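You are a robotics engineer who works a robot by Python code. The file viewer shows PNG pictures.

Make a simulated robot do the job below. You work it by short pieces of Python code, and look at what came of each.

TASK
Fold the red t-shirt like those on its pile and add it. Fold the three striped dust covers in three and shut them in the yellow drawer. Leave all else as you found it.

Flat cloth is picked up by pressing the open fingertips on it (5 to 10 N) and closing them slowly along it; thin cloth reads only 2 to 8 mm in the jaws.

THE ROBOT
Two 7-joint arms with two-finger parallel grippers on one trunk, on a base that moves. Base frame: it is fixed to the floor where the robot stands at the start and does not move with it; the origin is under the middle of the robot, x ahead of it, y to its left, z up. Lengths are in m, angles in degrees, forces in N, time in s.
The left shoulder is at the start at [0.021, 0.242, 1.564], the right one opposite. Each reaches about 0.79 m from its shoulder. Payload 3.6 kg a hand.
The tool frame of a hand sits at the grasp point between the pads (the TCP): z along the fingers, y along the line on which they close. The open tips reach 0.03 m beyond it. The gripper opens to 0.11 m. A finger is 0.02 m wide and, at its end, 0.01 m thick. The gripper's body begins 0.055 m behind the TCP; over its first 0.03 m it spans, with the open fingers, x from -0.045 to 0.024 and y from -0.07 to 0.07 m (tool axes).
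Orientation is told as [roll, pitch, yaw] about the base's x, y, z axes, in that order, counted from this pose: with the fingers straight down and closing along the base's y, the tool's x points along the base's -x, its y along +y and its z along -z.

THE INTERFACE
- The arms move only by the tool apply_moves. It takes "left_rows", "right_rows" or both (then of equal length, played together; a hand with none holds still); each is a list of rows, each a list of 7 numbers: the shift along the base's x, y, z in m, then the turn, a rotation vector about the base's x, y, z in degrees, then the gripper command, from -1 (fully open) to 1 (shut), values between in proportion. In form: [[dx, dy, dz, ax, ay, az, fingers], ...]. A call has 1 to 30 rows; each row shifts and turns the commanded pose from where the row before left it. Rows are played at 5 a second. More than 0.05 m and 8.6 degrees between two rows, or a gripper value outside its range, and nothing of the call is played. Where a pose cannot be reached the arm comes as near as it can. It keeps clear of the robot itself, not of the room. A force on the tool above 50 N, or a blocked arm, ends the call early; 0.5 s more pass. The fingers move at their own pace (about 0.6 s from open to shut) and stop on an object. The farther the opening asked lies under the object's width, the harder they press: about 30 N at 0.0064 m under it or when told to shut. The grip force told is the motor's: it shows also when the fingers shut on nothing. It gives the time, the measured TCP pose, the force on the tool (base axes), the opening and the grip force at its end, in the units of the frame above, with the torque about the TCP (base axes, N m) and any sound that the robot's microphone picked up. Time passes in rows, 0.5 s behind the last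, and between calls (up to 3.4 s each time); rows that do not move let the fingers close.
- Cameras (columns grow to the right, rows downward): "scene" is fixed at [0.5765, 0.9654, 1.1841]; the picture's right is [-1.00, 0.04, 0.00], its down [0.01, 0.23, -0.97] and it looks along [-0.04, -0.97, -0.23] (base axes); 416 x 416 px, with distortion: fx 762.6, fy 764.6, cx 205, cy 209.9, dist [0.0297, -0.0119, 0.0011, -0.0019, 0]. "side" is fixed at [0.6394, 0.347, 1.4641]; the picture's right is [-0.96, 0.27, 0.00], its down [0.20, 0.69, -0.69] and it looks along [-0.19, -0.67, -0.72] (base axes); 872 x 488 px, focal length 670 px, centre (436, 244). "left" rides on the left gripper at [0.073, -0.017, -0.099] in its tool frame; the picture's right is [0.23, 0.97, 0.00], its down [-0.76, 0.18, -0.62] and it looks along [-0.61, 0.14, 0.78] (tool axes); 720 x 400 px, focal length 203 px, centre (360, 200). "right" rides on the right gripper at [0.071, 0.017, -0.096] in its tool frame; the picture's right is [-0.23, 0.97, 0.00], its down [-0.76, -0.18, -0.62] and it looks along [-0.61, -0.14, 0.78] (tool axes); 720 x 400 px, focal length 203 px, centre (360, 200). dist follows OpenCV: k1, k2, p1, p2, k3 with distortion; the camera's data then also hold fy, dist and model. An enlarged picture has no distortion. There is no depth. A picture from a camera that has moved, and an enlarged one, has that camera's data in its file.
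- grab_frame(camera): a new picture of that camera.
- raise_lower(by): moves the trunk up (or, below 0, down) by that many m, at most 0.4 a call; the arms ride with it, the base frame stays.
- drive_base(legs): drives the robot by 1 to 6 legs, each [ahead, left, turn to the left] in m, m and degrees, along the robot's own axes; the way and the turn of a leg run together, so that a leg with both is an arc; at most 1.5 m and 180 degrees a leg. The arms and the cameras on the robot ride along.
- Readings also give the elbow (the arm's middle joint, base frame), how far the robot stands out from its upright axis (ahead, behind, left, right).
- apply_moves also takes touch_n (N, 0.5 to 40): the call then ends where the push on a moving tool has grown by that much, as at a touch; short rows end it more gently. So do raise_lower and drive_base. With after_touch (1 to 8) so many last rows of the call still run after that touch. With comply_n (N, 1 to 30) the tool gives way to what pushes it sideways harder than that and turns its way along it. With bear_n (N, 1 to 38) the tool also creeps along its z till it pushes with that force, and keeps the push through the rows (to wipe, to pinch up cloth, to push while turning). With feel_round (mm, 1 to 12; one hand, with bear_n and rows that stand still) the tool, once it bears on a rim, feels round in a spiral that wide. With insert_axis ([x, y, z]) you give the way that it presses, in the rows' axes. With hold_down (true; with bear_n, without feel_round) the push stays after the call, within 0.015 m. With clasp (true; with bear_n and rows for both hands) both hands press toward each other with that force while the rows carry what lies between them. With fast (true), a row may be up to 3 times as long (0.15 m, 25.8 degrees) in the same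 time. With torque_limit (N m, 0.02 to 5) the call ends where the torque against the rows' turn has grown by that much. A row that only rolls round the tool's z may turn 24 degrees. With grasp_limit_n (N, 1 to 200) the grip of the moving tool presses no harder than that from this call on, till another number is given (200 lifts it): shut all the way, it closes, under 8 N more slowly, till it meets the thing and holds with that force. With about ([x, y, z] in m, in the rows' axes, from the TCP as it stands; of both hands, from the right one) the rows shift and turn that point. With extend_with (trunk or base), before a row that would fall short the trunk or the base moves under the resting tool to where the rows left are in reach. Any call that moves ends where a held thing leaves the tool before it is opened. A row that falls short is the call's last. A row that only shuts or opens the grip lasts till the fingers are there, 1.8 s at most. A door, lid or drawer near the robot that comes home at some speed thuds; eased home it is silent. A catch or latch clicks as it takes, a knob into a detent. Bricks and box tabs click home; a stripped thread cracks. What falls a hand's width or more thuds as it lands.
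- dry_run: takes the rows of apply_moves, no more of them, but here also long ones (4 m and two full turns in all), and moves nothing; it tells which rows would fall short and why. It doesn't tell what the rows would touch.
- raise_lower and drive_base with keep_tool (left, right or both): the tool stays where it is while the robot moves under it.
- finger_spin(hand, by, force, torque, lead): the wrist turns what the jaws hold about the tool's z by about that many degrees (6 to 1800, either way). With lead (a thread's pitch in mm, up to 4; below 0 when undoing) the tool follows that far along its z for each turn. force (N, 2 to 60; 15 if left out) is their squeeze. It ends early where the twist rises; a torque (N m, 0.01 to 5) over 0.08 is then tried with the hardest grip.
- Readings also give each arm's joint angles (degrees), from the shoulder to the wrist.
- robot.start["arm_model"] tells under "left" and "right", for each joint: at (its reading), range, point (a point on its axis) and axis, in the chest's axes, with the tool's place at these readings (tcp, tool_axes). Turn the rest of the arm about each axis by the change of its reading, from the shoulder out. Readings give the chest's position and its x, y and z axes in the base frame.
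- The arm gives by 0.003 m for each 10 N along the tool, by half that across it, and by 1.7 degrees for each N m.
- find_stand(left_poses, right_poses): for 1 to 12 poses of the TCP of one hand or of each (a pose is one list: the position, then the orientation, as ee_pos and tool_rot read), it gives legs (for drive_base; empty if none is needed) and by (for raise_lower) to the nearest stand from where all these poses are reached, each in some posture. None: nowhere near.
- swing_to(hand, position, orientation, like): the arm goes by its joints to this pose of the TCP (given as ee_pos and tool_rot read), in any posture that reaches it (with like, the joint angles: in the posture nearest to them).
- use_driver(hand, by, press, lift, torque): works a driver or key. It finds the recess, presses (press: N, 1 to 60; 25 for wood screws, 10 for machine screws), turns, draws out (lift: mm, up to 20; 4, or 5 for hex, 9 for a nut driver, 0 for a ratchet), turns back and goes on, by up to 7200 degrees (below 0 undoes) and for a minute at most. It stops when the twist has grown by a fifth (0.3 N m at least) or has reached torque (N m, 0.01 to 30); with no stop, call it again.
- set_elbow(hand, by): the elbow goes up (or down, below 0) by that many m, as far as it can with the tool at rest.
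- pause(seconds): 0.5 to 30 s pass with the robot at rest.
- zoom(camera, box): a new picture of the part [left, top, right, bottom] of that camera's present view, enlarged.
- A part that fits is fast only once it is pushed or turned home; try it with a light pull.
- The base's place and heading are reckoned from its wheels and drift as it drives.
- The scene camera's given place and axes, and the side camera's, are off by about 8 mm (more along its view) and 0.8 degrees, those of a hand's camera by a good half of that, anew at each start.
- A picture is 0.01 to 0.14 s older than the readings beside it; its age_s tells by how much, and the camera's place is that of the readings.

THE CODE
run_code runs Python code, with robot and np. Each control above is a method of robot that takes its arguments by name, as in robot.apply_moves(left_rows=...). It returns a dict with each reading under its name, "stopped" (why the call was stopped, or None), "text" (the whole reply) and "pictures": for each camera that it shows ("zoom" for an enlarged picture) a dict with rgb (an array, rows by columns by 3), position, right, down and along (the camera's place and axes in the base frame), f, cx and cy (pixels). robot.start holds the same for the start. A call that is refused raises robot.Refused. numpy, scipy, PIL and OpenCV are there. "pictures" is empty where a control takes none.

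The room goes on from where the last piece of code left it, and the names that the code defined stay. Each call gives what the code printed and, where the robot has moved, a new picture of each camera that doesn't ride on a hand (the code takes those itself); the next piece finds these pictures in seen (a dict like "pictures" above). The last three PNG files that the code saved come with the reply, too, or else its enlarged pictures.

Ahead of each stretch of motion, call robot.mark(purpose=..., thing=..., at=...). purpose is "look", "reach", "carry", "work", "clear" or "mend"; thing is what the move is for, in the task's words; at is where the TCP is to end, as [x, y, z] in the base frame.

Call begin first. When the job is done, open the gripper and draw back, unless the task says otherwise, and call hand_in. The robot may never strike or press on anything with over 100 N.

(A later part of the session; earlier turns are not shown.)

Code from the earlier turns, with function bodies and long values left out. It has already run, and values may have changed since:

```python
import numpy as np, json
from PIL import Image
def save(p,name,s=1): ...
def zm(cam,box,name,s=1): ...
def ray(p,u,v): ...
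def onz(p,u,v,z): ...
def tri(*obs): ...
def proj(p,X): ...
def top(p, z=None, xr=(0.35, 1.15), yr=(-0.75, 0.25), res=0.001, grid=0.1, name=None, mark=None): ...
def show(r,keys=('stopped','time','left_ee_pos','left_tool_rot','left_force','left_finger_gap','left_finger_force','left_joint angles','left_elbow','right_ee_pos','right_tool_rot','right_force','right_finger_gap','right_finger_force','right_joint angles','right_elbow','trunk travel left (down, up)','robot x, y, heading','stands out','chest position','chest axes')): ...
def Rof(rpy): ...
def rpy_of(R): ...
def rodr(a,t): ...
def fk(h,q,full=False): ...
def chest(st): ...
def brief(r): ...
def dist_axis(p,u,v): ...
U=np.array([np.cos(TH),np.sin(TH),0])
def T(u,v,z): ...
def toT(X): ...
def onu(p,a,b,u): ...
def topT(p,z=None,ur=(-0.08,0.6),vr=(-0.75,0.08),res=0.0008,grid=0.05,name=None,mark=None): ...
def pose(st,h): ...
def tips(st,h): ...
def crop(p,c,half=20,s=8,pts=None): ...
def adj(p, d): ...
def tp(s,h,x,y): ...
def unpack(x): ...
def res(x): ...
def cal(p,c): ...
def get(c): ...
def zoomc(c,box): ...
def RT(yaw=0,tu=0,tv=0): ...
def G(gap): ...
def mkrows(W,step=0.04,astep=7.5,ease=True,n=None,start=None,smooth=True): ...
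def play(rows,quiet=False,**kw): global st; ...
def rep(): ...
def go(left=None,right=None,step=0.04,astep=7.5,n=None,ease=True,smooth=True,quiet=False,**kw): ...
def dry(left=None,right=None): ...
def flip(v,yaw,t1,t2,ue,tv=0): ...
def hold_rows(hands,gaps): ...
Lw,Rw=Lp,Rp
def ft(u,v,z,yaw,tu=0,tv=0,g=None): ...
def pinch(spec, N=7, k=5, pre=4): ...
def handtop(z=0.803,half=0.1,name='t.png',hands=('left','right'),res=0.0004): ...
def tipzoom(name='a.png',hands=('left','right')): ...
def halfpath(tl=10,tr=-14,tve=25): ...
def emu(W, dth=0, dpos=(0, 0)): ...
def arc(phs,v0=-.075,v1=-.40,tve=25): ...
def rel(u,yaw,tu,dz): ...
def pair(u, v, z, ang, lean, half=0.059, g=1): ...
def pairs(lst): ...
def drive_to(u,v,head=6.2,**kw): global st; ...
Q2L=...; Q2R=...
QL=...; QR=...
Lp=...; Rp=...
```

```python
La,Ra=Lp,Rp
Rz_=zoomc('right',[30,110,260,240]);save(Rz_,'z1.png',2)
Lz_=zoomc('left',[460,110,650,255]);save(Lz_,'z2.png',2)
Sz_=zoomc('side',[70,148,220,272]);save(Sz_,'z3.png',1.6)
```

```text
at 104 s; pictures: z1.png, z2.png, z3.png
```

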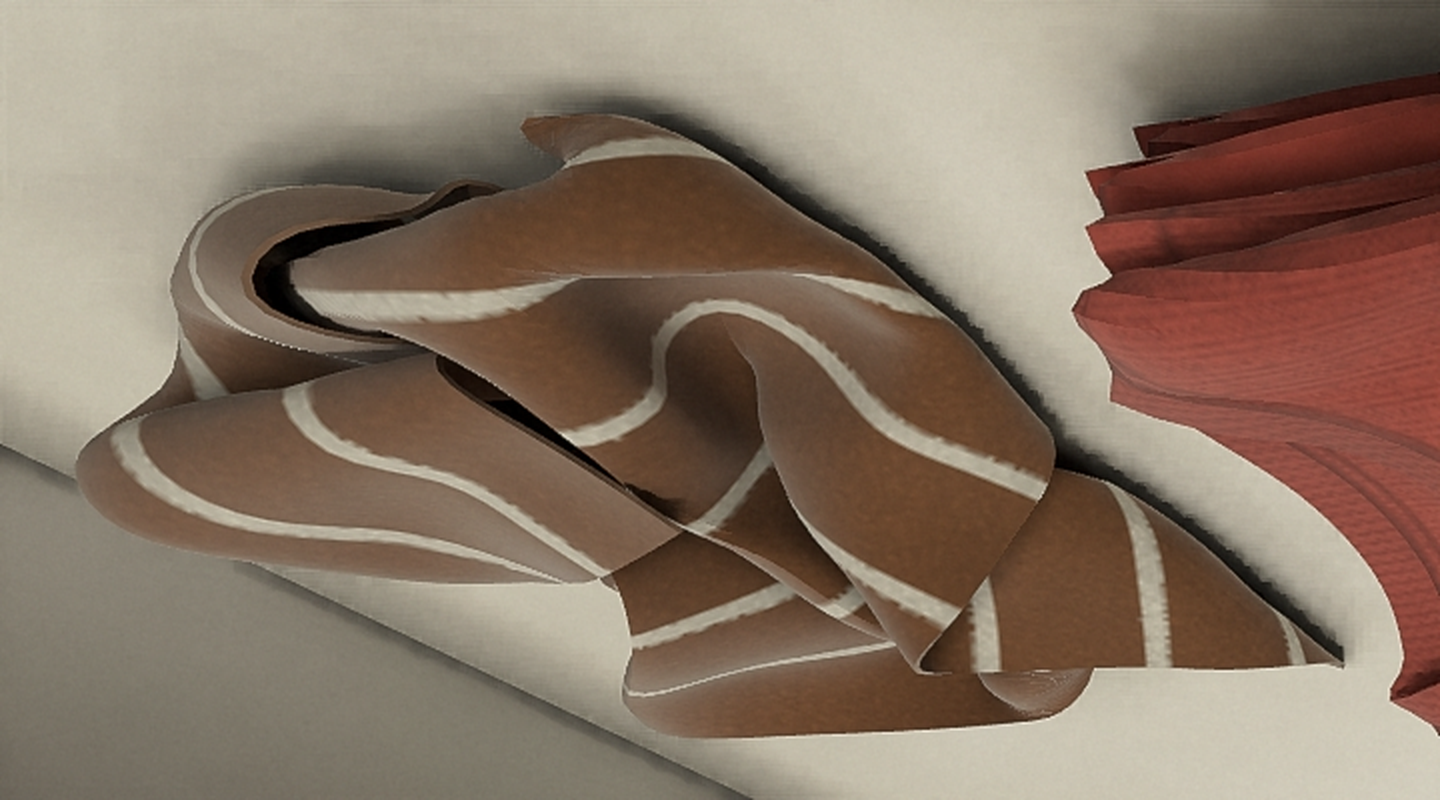

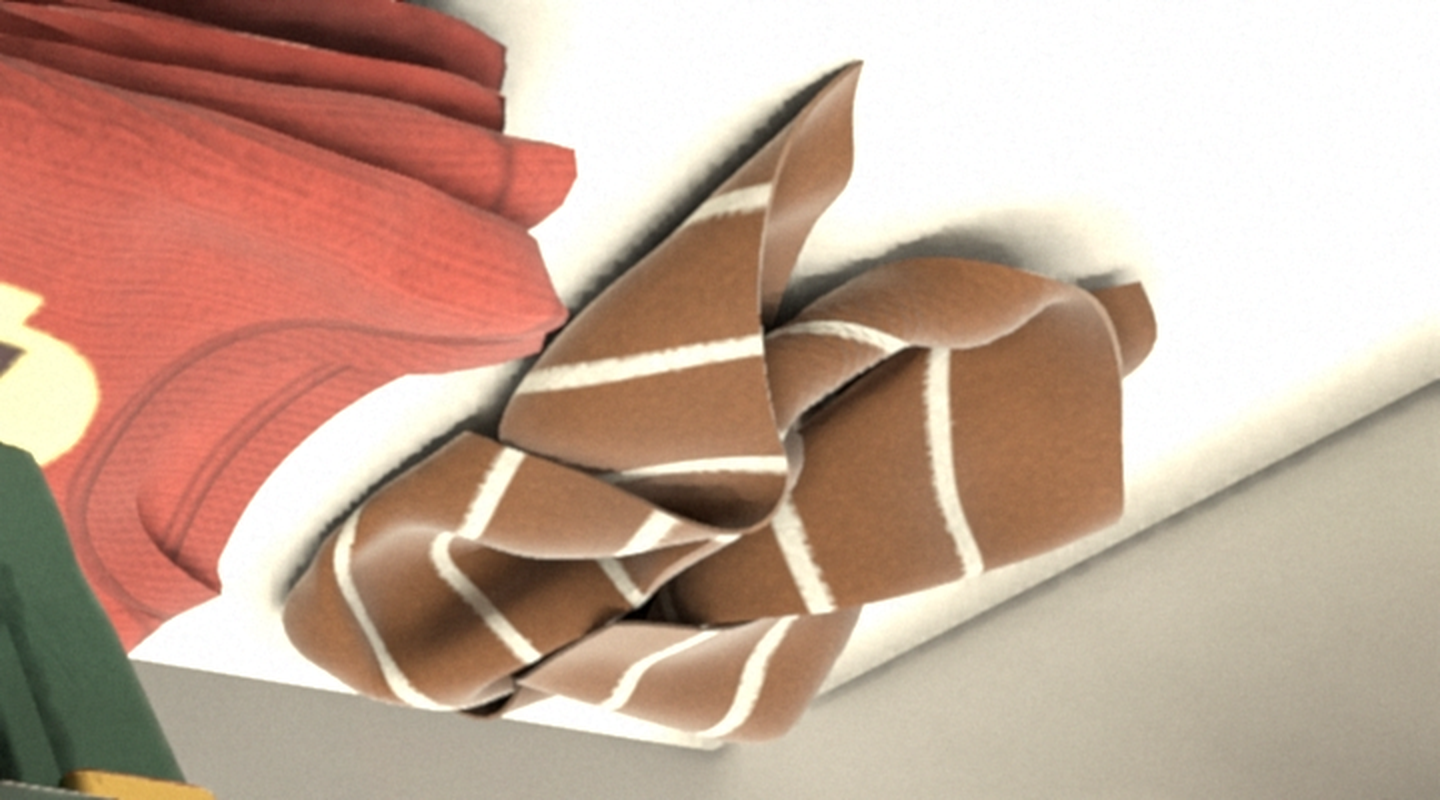

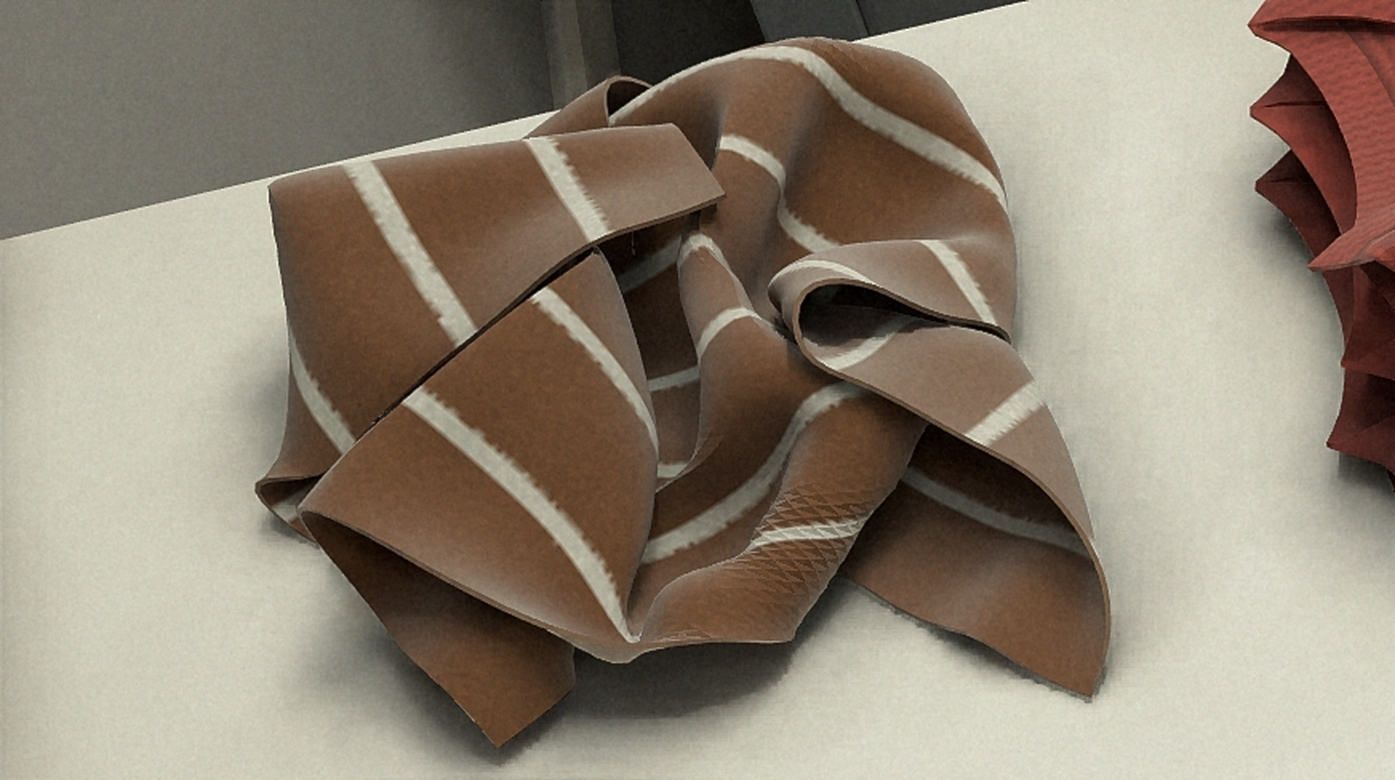

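```python
def px(s,a,b): return a/s,b/s
for n,obs in {'A':[(Rz_,*px(2,1343,664)),(Lz_,*px(2,862,62)),(Sz_,*px(1.6,1090,697))],
  'B':[(Lz_,*px(2,1142,283)),(Sz_,*px(1.6,497,747))],
  'C':[(Lz_,*px(2,628,620)),(Sz_,*px(1.6,722,195)),(Rz_,*px(2,690,528))]}.items():
    X,e=tri(*obs);print(n,toT(X),e)
print('D',toT(onz(Rz_,*px(2,524,126),.803)),toT(onz(Rz_,*px(2,600,114),.803)),toT(onz(Rz_,*px(2,524,126),.812)))
for u in (.46,.475,.49):
    print(u,'rail',onu(Lw,955/2,303/2,u),onu(Lw,893/2,403/2,u),onu(Rw,568/2,420/2,u),onu(Rw,604/2,488/2,u))
print('wall plate',onu(Lw,960/2,236/2,.545),onu(Lw,1094/2,287/2,.545),onu(Lw,1073/2,316/2,.545))
X,e=tri((La,1159/1.8,620/1.8),(Sz_,0,0));
for u in (.44,.46): print('dark corner R',onu(La,1159/1.8,620/1.8,u),'dark L',onu(Ra,272/1.8,(1347-720)/1.8,u))
```

```text
A [ 0.3037 -0.4512  0.7982] [0.0045, 0.0036, 0.0011]
B [ 0.4202 -0.4797  0.7993] [0.0008, 0.0008]
C [ 0.3517 -0.5857  0.8453] [0.0032, 0.0005, 0.0035]
D [ 0.343  -0.6557  0.803 ] [ 0.3263 -0.6542  0.803 ] [ 0.3311 -0.6582  0.812 ]
0.46 rail [ 0.46   -0.0259  1.1778] [ 0.46   -0.0696  1.1788] [ 0.46   -0.3795  1.185 ] [ 0.46  -0.335  1.187]
0.475 rail [ 0.475  -0.0298  1.1745] [ 0.475  -0.0778  1.1757] [ 0.475  -0.3701  1.1812] [ 0.475  -0.3214  1.1835]
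0.49 rail [ 0.49   -0.0338  1.1712] [ 0.49   -0.0861  1.1725] [ 0.49   -0.3607  1.1774] [ 0.49   -0.3078  1.1799]
wall plate [ 0.545  -0.0194  1.1437] [ 0.545  -0.0175  1.2033] [ 0.545  -0.0308  1.2045]
dark corner R [ 0.44   -0.6137  0.9909] dark L [ 0.44   -0.4037  0.9982]
dark corner R [ 0.46   -0.6242  0.9888] dark L [ 0.46   -0.3882  0.9961]
at 104 s; pictures: none, as the robot has not moved
```

```python
robot.mark(purpose='reach',thing='brown striped dust cover',at=T(.31,-.47,.88).tolist())
drive_to(-.238,-.49)
WL=[ft(.24,-.46,.925,-90,5,-5,G(.05)),ft(.305,-.465,.875,-90,8,-5,G(.05))]
WR=[ft(.25,-.65,.93,90,5,10,G(.05)),ft(.33,-.675,.885,90,8,12,G(.05))]
if 'every row' in dry(WL,WR):
    go(WL,WR,step=0.04)
    Lp=get('left');Rp=get('right');save(Lp,'l.png',2);save(Rp,'r.png',2)
    handtop(z=.802,half=.11)
```

```text
t=105.3 stopped=None
 L pos=[0.5744, -0.3677, 0.955] rot=[0.4, -9.9, -83.6] F=[-0.2, 0.4, -0.3] gap=0.0448 gf=0.1 q=[67.8, 20.1, -72.5, 123.4, 111.2, -124.4, 48.3] elbow=[0.5361, -0.0619, 1.0548]
 R pos=[0.5909, -0.5086, 0.9586] rot=[-0.4, -12.0, 96.6] F=[0.3, -0.1, 0.4] gap=0.0445 gf=0.1 q=[78.4, 47.3, -81.1, 135.0, 108.2, -100.2, 26.8] elbow=[0.5781, -0.836, 1.1251]
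 base=[0.2403, -0.4196, 6.4] chest=[0.288, -0.4145, 1.2005] cx=[0.9845, 0.1116, -0.1354] trunk=[-0.314, 0.449] out=[0.41, 0.3, 0.39, 0.52]
 T: L [ 0.0986 -0.4761  0.955 ] R [ 0.0997 -0.618   0.9586]
 base T [-0.2392 -0.4916  0.    ]
every row is in reach
t=107.5 stopped=None
 L pos=[0.7747, -0.3319, 0.9043] rot=[8.0, -4.8, -84.8] F=[0.1, -0.1, 0.0] gap=0.0508 gf=0.0 q=[65.4, 9.6, -60.7, 79.3, 88.3, -116.4, 4.2] elbow=[0.547, -0.115, 1.0431]
 R pos=[0.8232, -0.5472, 0.9135] rot=[-8.0, -11.9, 98.1] F=[0.2, -0.3, 0.0] gap=0.0505 gf=0.1 q=[73.9, 37.9, -71.4, 85.1, 102.2, -92.9, -19.4] elbow=[0.5969, -0.7939, 1.0998]
 base=[0.2402, -0.4196, 6.4] chest=[0.2887, -0.4146, 1.2001] cx=[0.9844, 0.1116, -0.1362] trunk=[-0.314, 0.449] out=[0.61, 0.3, 0.34, 0.49]
  !! left joints allow a turn about the tool's z of: [170.0, -170.0]
  !! right joints allow a turn about the tool's z of: [190.0, -150.0]
 T: L [ 0.3015 -0.4622  0.9043] R [ 0.3265 -0.6814  0.9135]
at 107 s; pictures: scene, side, l.png, r.png, t.png
```

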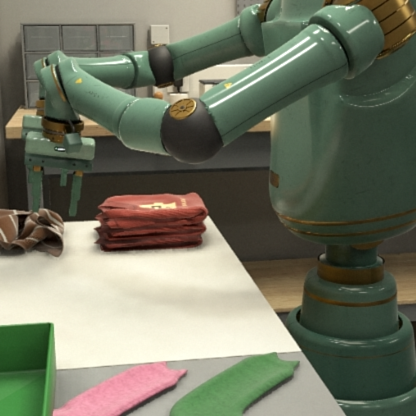

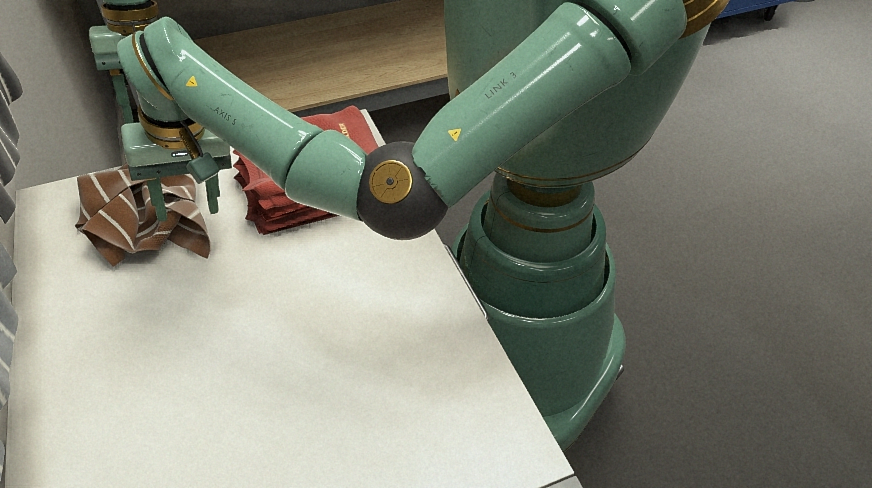

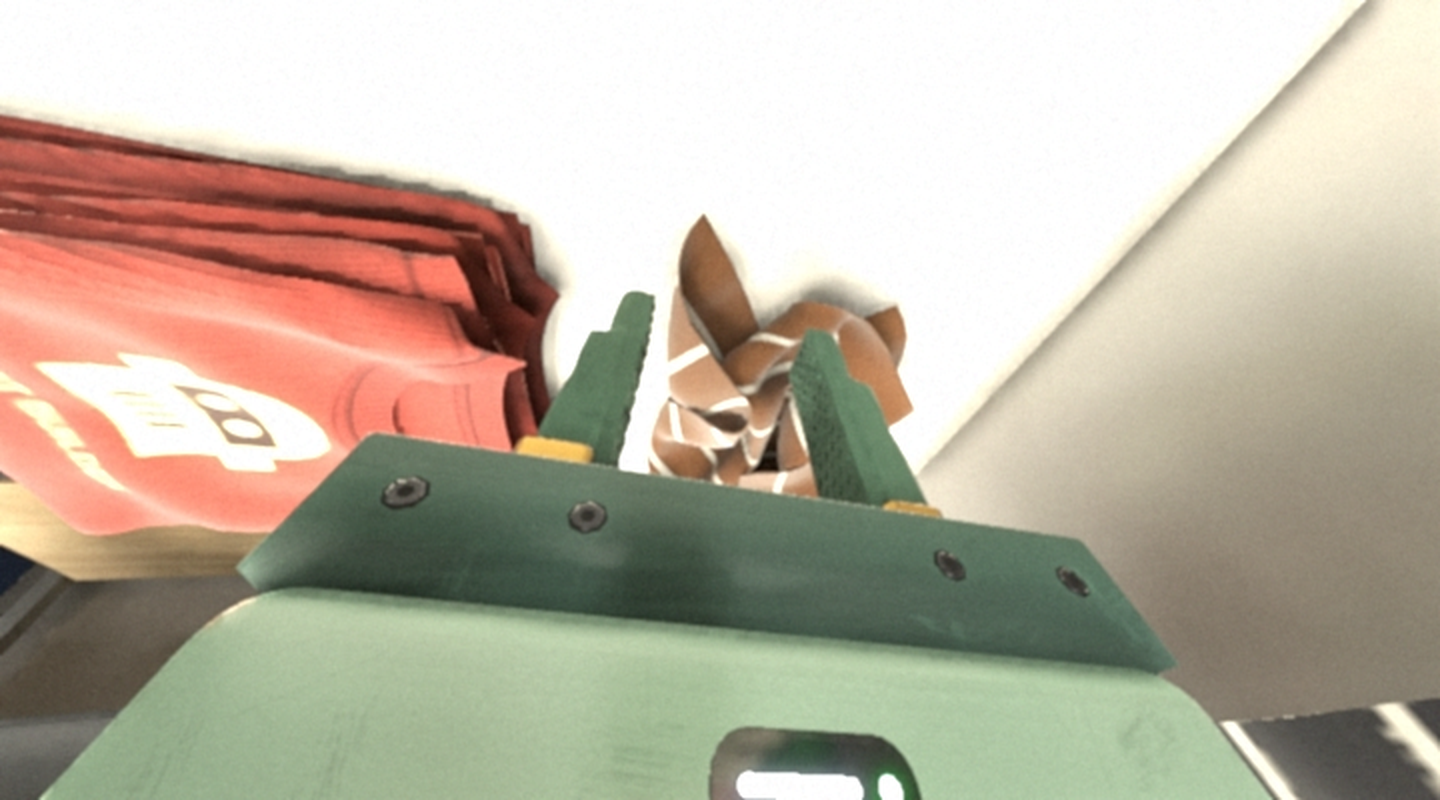

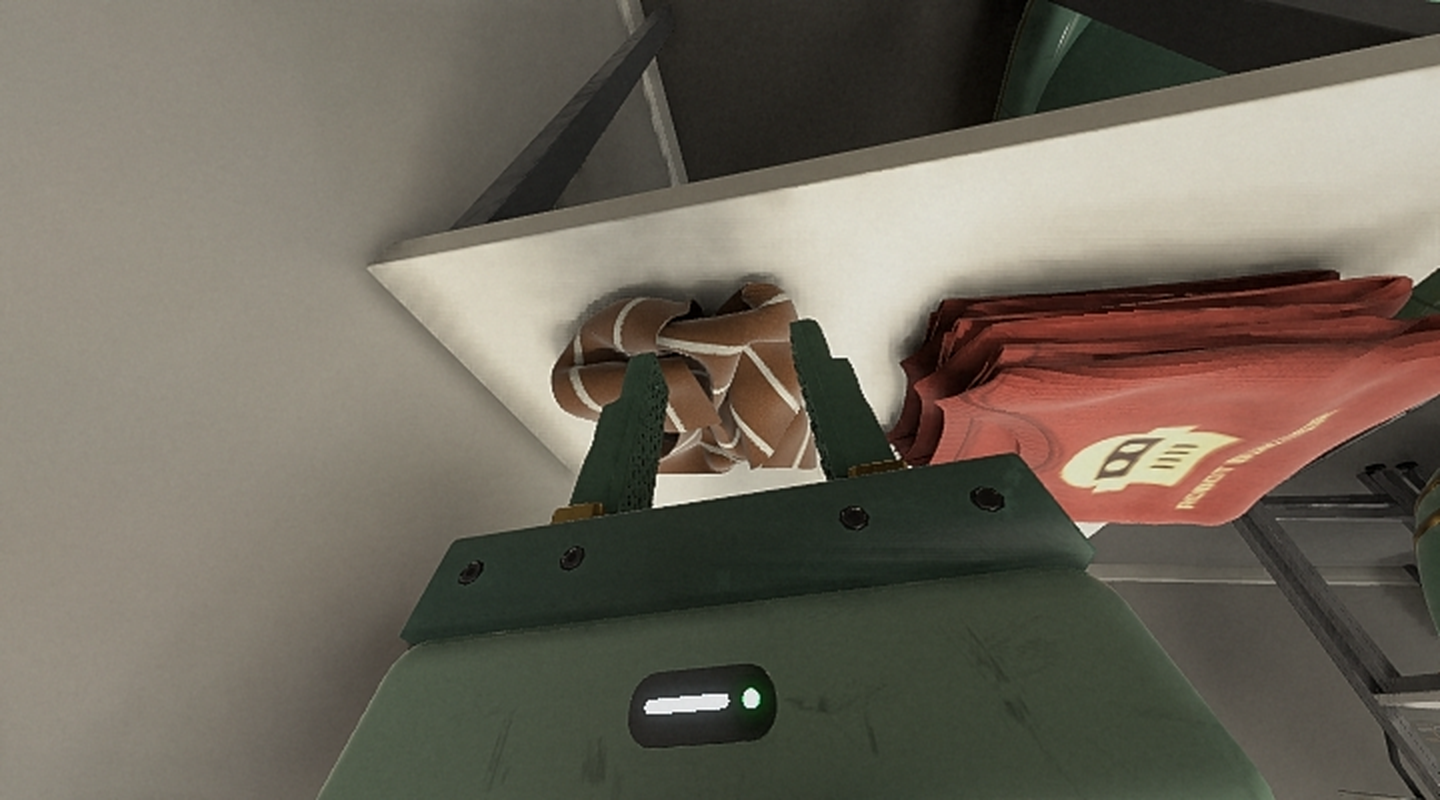

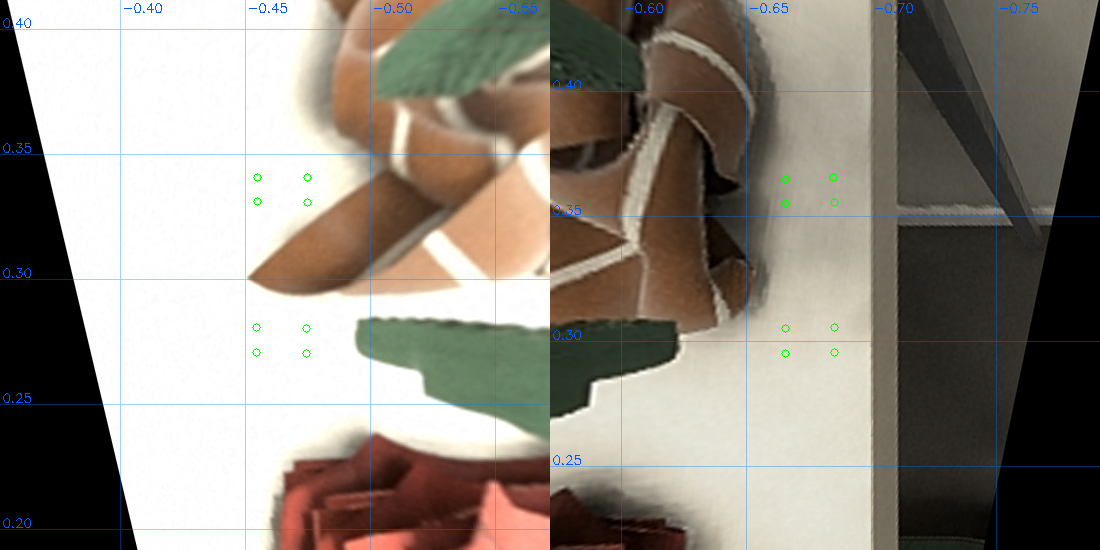

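```python
Rz2=zoomc('right',[320,125,420,195]);save(Rz2,'z1.png',2)
Lz2=zoomc('left',[320,100,420,195]);save(Lz2,'z2.png',2)
```

```text
at 107 s; pictures: z1.png, z2.png
```

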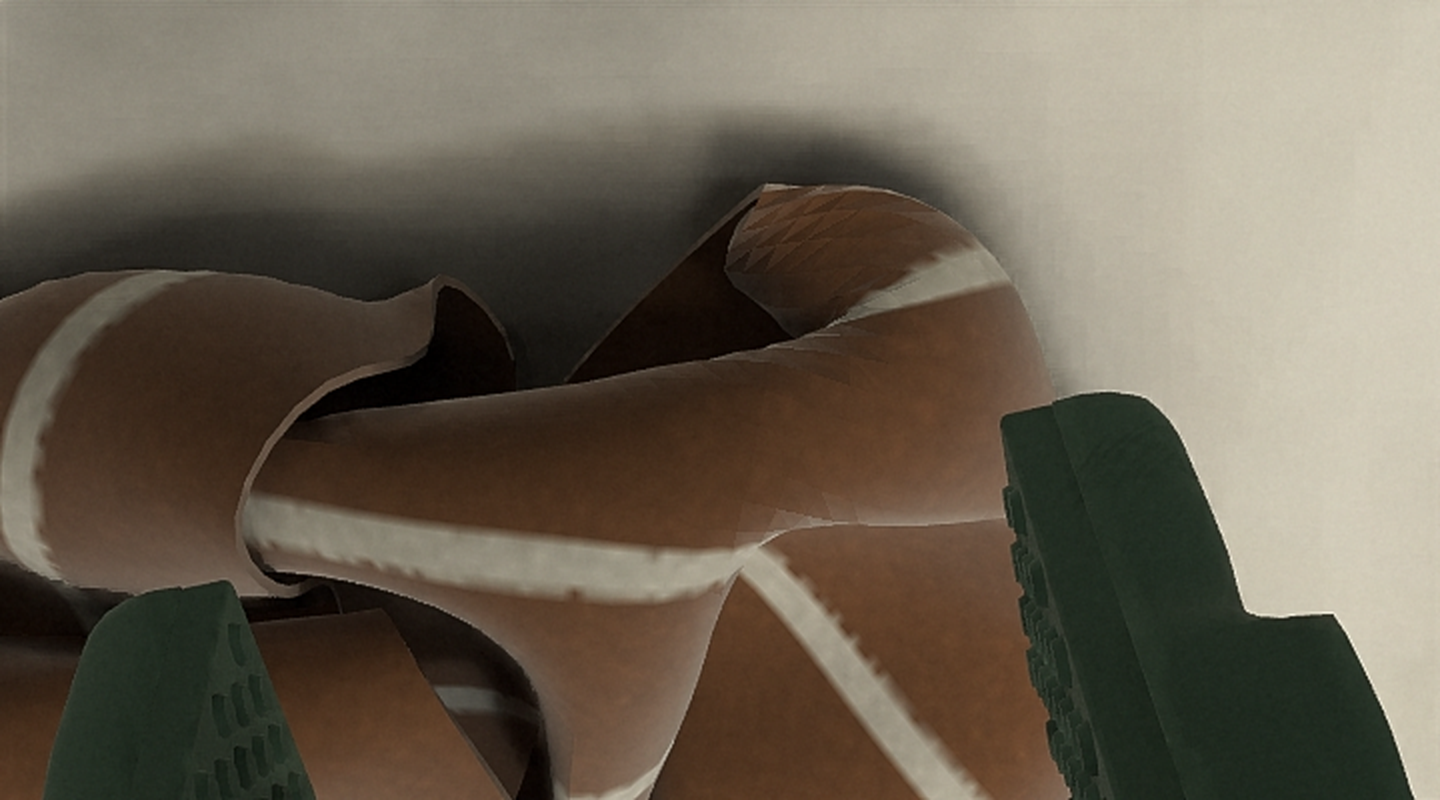

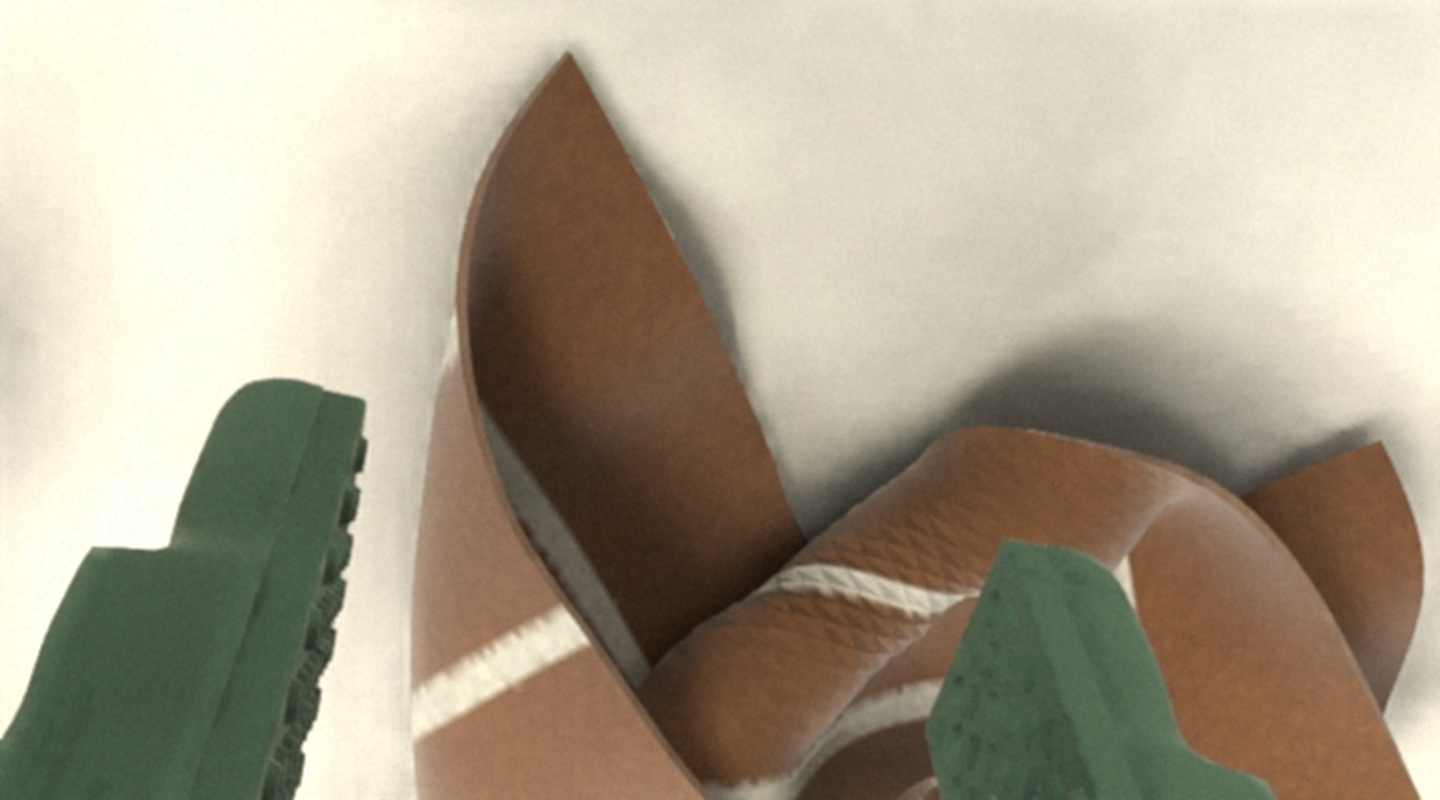

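```python
Sq=Sz_
for n,obs in {'B':[(Lz2,*px(2,1380,443)),(Sq,*px(1.6,497,747))],
 'ov1':[(Lz2,*px(2,1165,468)),(Sq,*px(1.6,628,660))],
 'ov2':[(Lz2,*px(2,958,432)),(Sq,*px(1.6,790,640))],
 'ov3':[(Lp,*px(2,912,411)),(Sq,*px(1.6,303,512))],
 'C':[(Lp,*px(2,740,476)),(Sq,*px(1.6,722,195)),(Rp,*px(2,722,424))],
 'C2':[(Rz2,*px(2,385,610)),(Sq,*px(1.6,675,125)),(Rz_,*px(2,437,357))],
 'Cedge':[(Sq,*px(1.6,597,240)),(Rz_,*px(2,603,575)),(Lz_,*px(2,712,628))],
 }.items():
    X,e=tri(*obs);print(n,toT(X),e)
print('B short edge',toT(onz(Lz2,*px(2,1243,497),.801)),toT(onz(Sq,*px(1.6,575,690),.801)))
print('B long edge',toT(onz(Lz2,*px(2,1422,560),.81)),toT(onz(Sq,*px(1.6,420,660),.81)))
Rz3=zoomc('right',[300,160,420,240]);save(Rz3,'z1.png',2)
Lz3=zoomc('left',[350,140,470,250]);save(Lz3,'z2.png',2)
```

```text
B [ 0.4205 -0.4808  0.7993] [0.0, 0.0]
ov1 [ 0.3901 -0.4877  0.8053] [0.002, 0.002]
ov2 [ 0.3599 -0.4872  0.8018] [0.0002, 0.0002]
ov3 [ 0.4452 -0.5304  0.8328] [0.0004, 0.0004]
C [ 0.3509 -0.5851  0.8471] [0.0029, 0.0012, 0.003]
C2 [ 0.365  -0.6316  0.8357] [0.0032, 0.0048, 0.003]
Cedge [ 0.3781 -0.5812  0.8464] [0.0015, 0.0058, 0.0049]
B short edge [ 0.4041 -0.4909  0.801 ] [ 0.4037 -0.4899  0.801 ]
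B long edge [ 0.4284 -0.4913  0.81  ] [ 0.4311 -0.5013  0.81  ]
at 107 s; pictures: z1.png, z2.png
```

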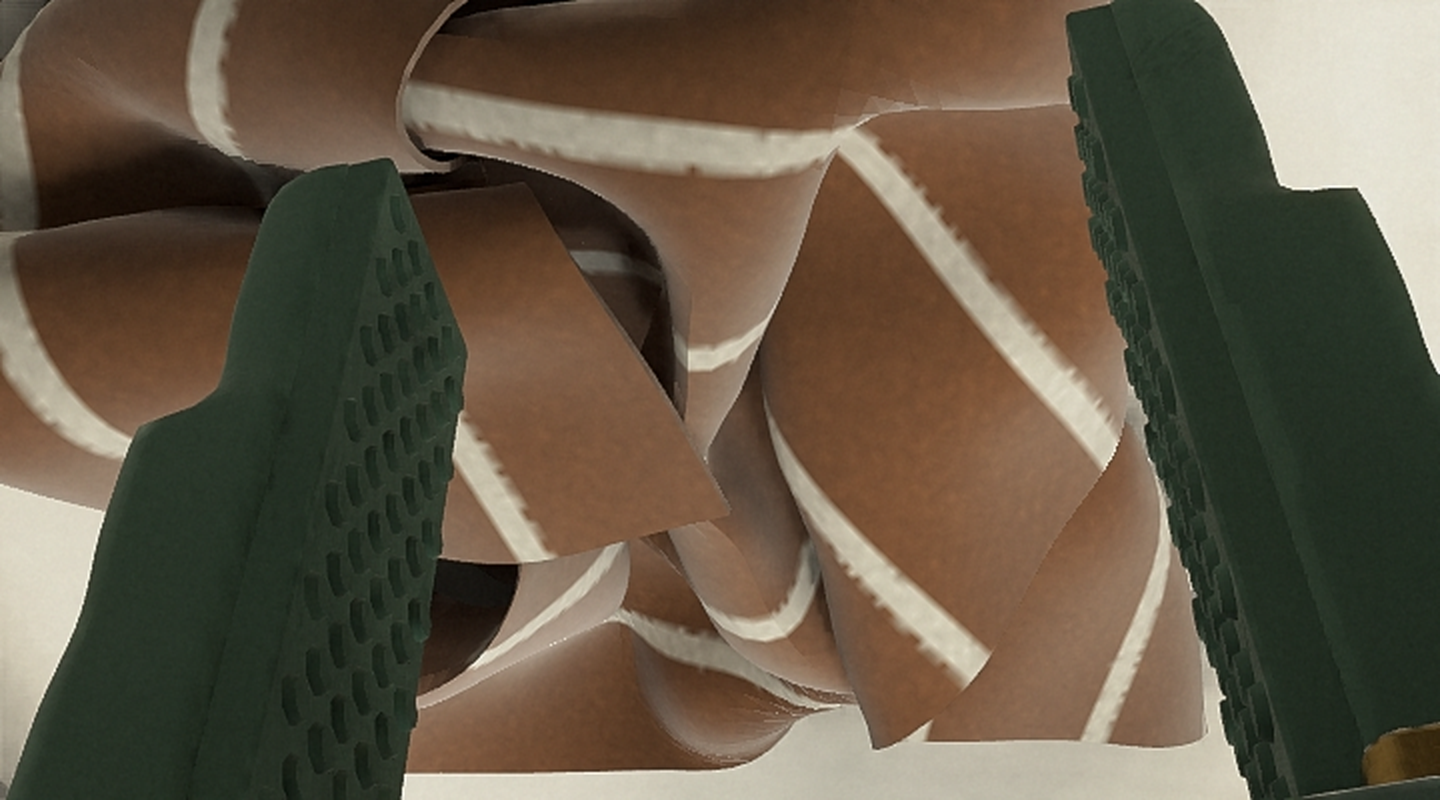

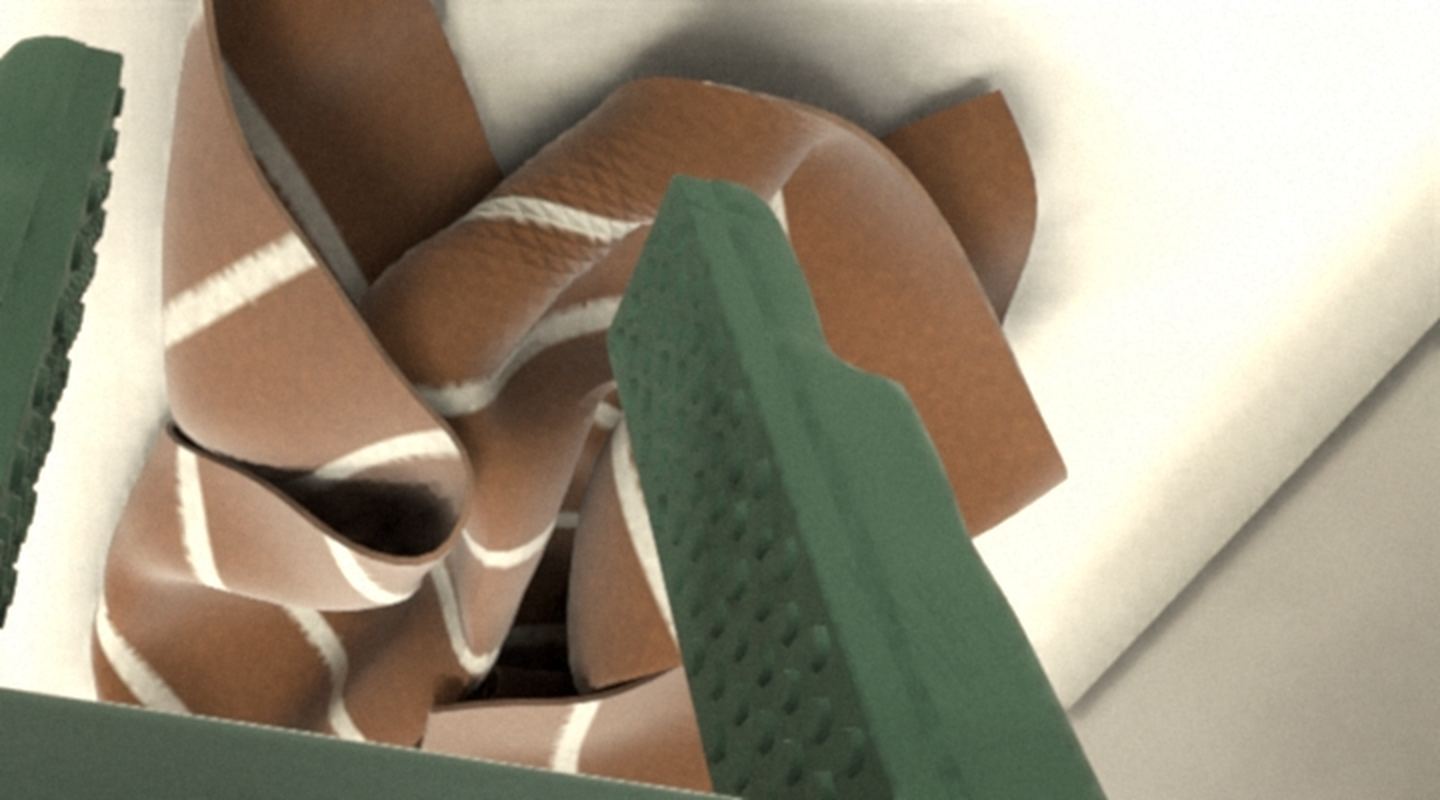

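```python
robot.mark(purpose='reach',thing='brown striped dust cover',at=T(.303,-.465,.83).tolist())
go(left=[ft(.303,-.468,.835,-90,2,-18,G(.04)),ft(.303,-.476,.809,-90,0,-22,G(.04))],step=0.025,quiet=True)
handtop(z=.802,hands=('left',))
pinch({'left':(.04,0*U)},N=6)
tipzoom(hands=('left',))
```

```text
t=111.7 stopped=None
 L pos=[0.776, -0.3379, 0.8298] rot=[0.1, -21.8, -83.8] F=[-2.6, 2.4, 6.4] gap=0.0026 gf=23.2 q=[56.0, 9.1, -52.4, 67.1, 86.8, -96.5, -20.2] elbow=[0.5201, -0.1181, 1.003]
 R pos=[0.8225, -0.547, 0.9142] rot=[-8.1, -11.8, 98.0] F=[0.4, -0.2, 0.0] gap=0.0505 gf=0.1 q=[73.8, 37.9, -71.4, 85.3, 102.0, -92.8, -19.3] elbow=[0.5971, -0.794, 1.0991]
 base=[0.2402, -0.4196, 6.4] chest=[0.2878, -0.4144, 1.2001] cx=[0.9845, 0.1117, -0.1355] trunk=[-0.314, 0.449] out=[0.61, 0.3, 0.35, 0.49]
  !! left_mean force: [-1.89, 1.23, 3.5]
  !! right_mean force: [0.42, -0.28, 0.0]
  !! left joints allow a turn about the tool's z of: [150.0, -190.0]
 T: L [ 0.3022 -0.4683  0.8298] R [ 0.3258 -0.6812  0.9142]
at 112 s; pictures: scene, side, t.png, a.png
```

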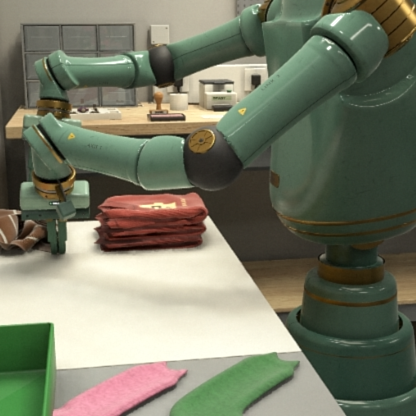

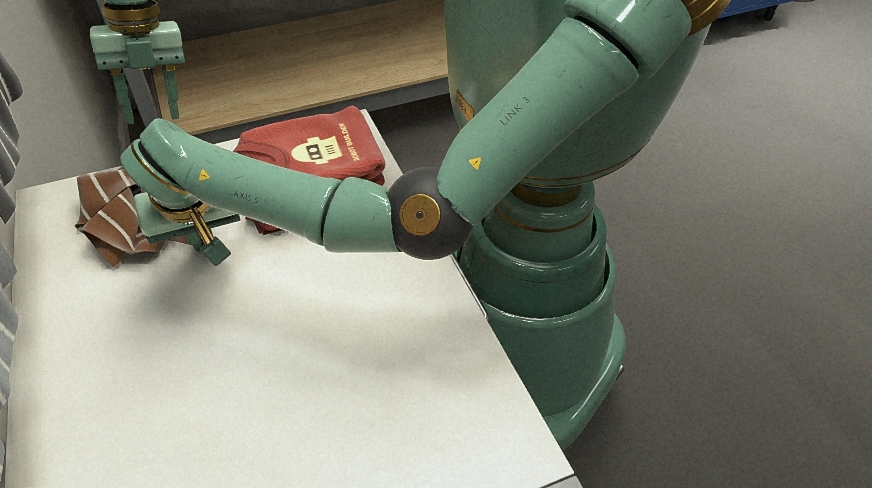

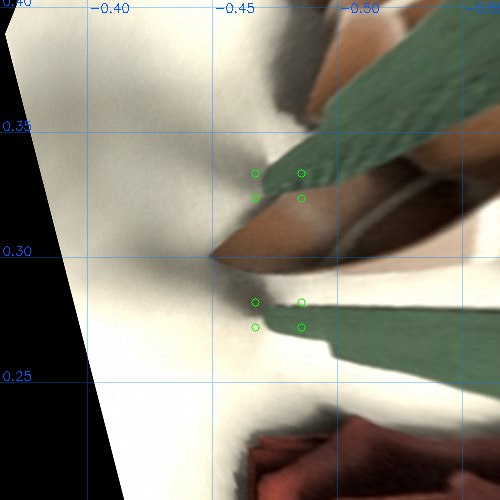

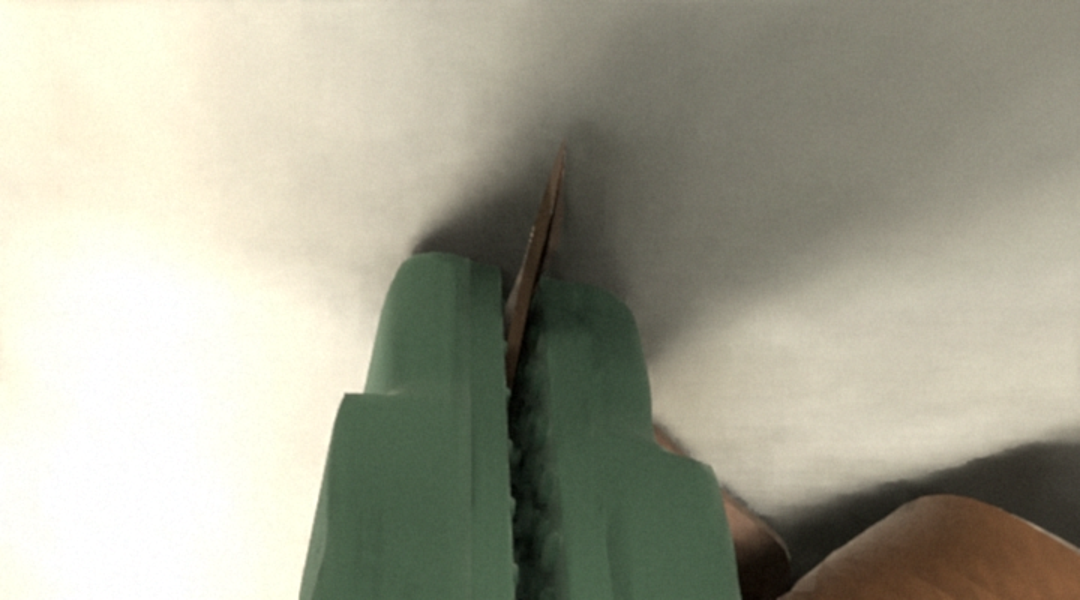

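```python
WL=[ft(.305,-.465,.88,-90,5,-20,1),ft(.305,-.40,1.02,-90,25,-15,1),ft(.29,-.33,1.18,-90,45,-12,1)]
if 'every row' in dry(WL):
    robot.mark(purpose='carry',thing='brown striped dust cover',at=WL[-1][0].tolist())
    go(left=WL,step=0.035)
    Lp=get('left');Rp=get('right');Image.fromarray(np.vstack([Lp['rgb'],Rp['rgb']])).resize((1296,1440)).save('h.png')
```

```text
every row is in reach
t=114.9 stopped=None
 L pos=[0.7283, -0.1982, 1.1983] rot=[45.5, -8.9, -92.2] F=[0.1, 0.5, -1.4] gap=0.0024 gf=22.5 q=[83.4, 40.4, -44.4, 122.7, 102.3, -122.6, 12.0] elbow=[0.506, 0.041, 1.1561]
 R pos=[0.8229, -0.5471, 0.9139] rot=[-8.1, -11.9, 98.0] F=[0.4, -0.3, 0.0] gap=0.0505 gf=0.1 q=[73.8, 37.9, -71.4, 85.2, 102.0, -92.8, -19.3] elbow=[0.596, -0.7939, 1.0998]
 base=[0.2402, -0.4196, 6.4] chest=[0.2883, -0.4146, 1.2004] cx=[0.9844, 0.1116, -0.1357] trunk=[-0.314, 0.45] out=[0.61, 0.3, 0.5, 0.49]
  !! left joints allow a turn about the tool's z of: [200.0, -160.0]
 T: L [ 0.2699 -0.3242  1.1983] R [ 0.3262 -0.6813  0.9139]
at 115 s; pictures: scene, side, h.png
```

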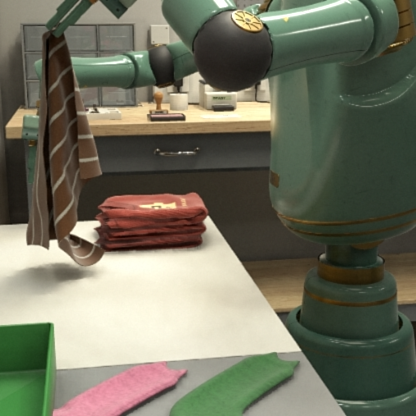

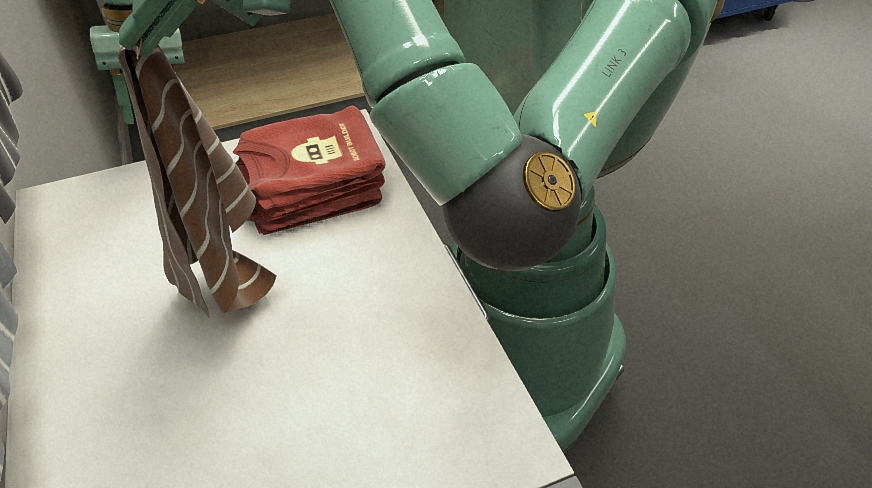

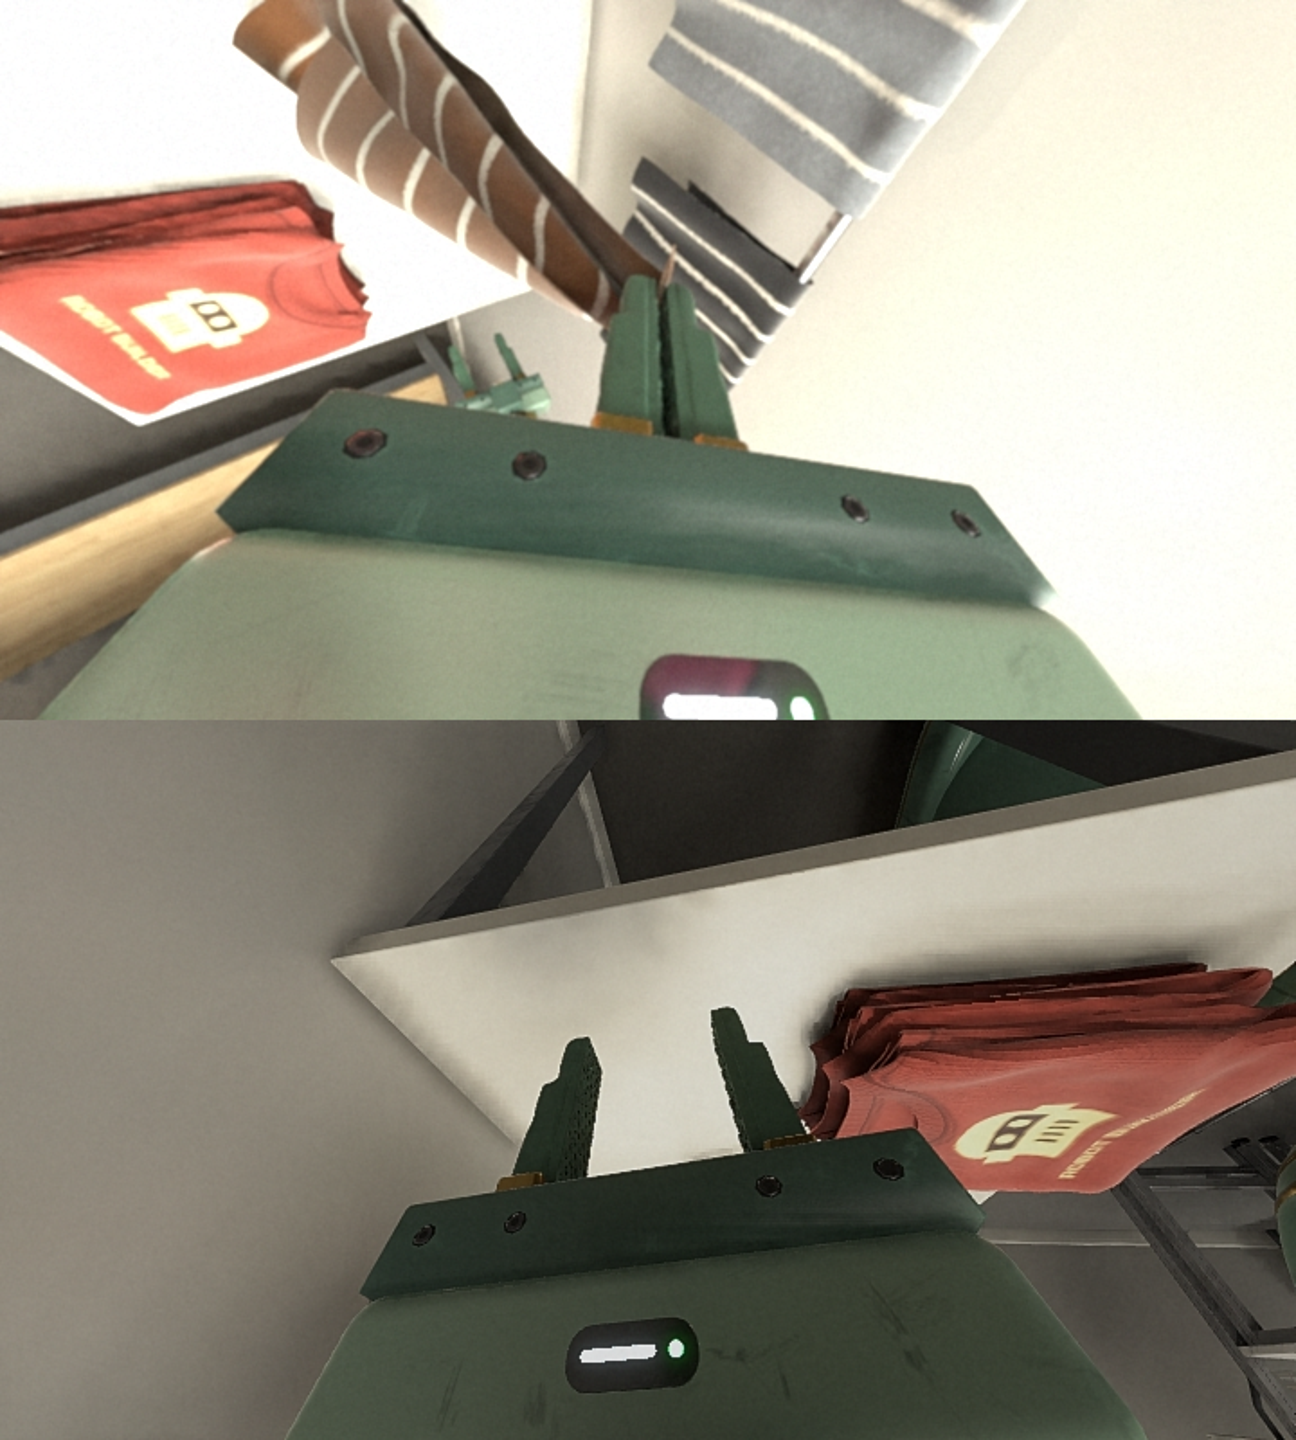

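```python
Cz=zoomc('scene',[0,110,170,280]);save(Cz,'z1.png',2.4)
Sz=zoomc('side',[130,130,300,325]);save(Sz,'z2.png',1.8)
Lz=zoomc('left',[110,0,330,150]);save(Lz,'z3.png',2)
Lb=Lp
```

```text
at 119 s; pictures: z1.png, z2.png, z3.png
```

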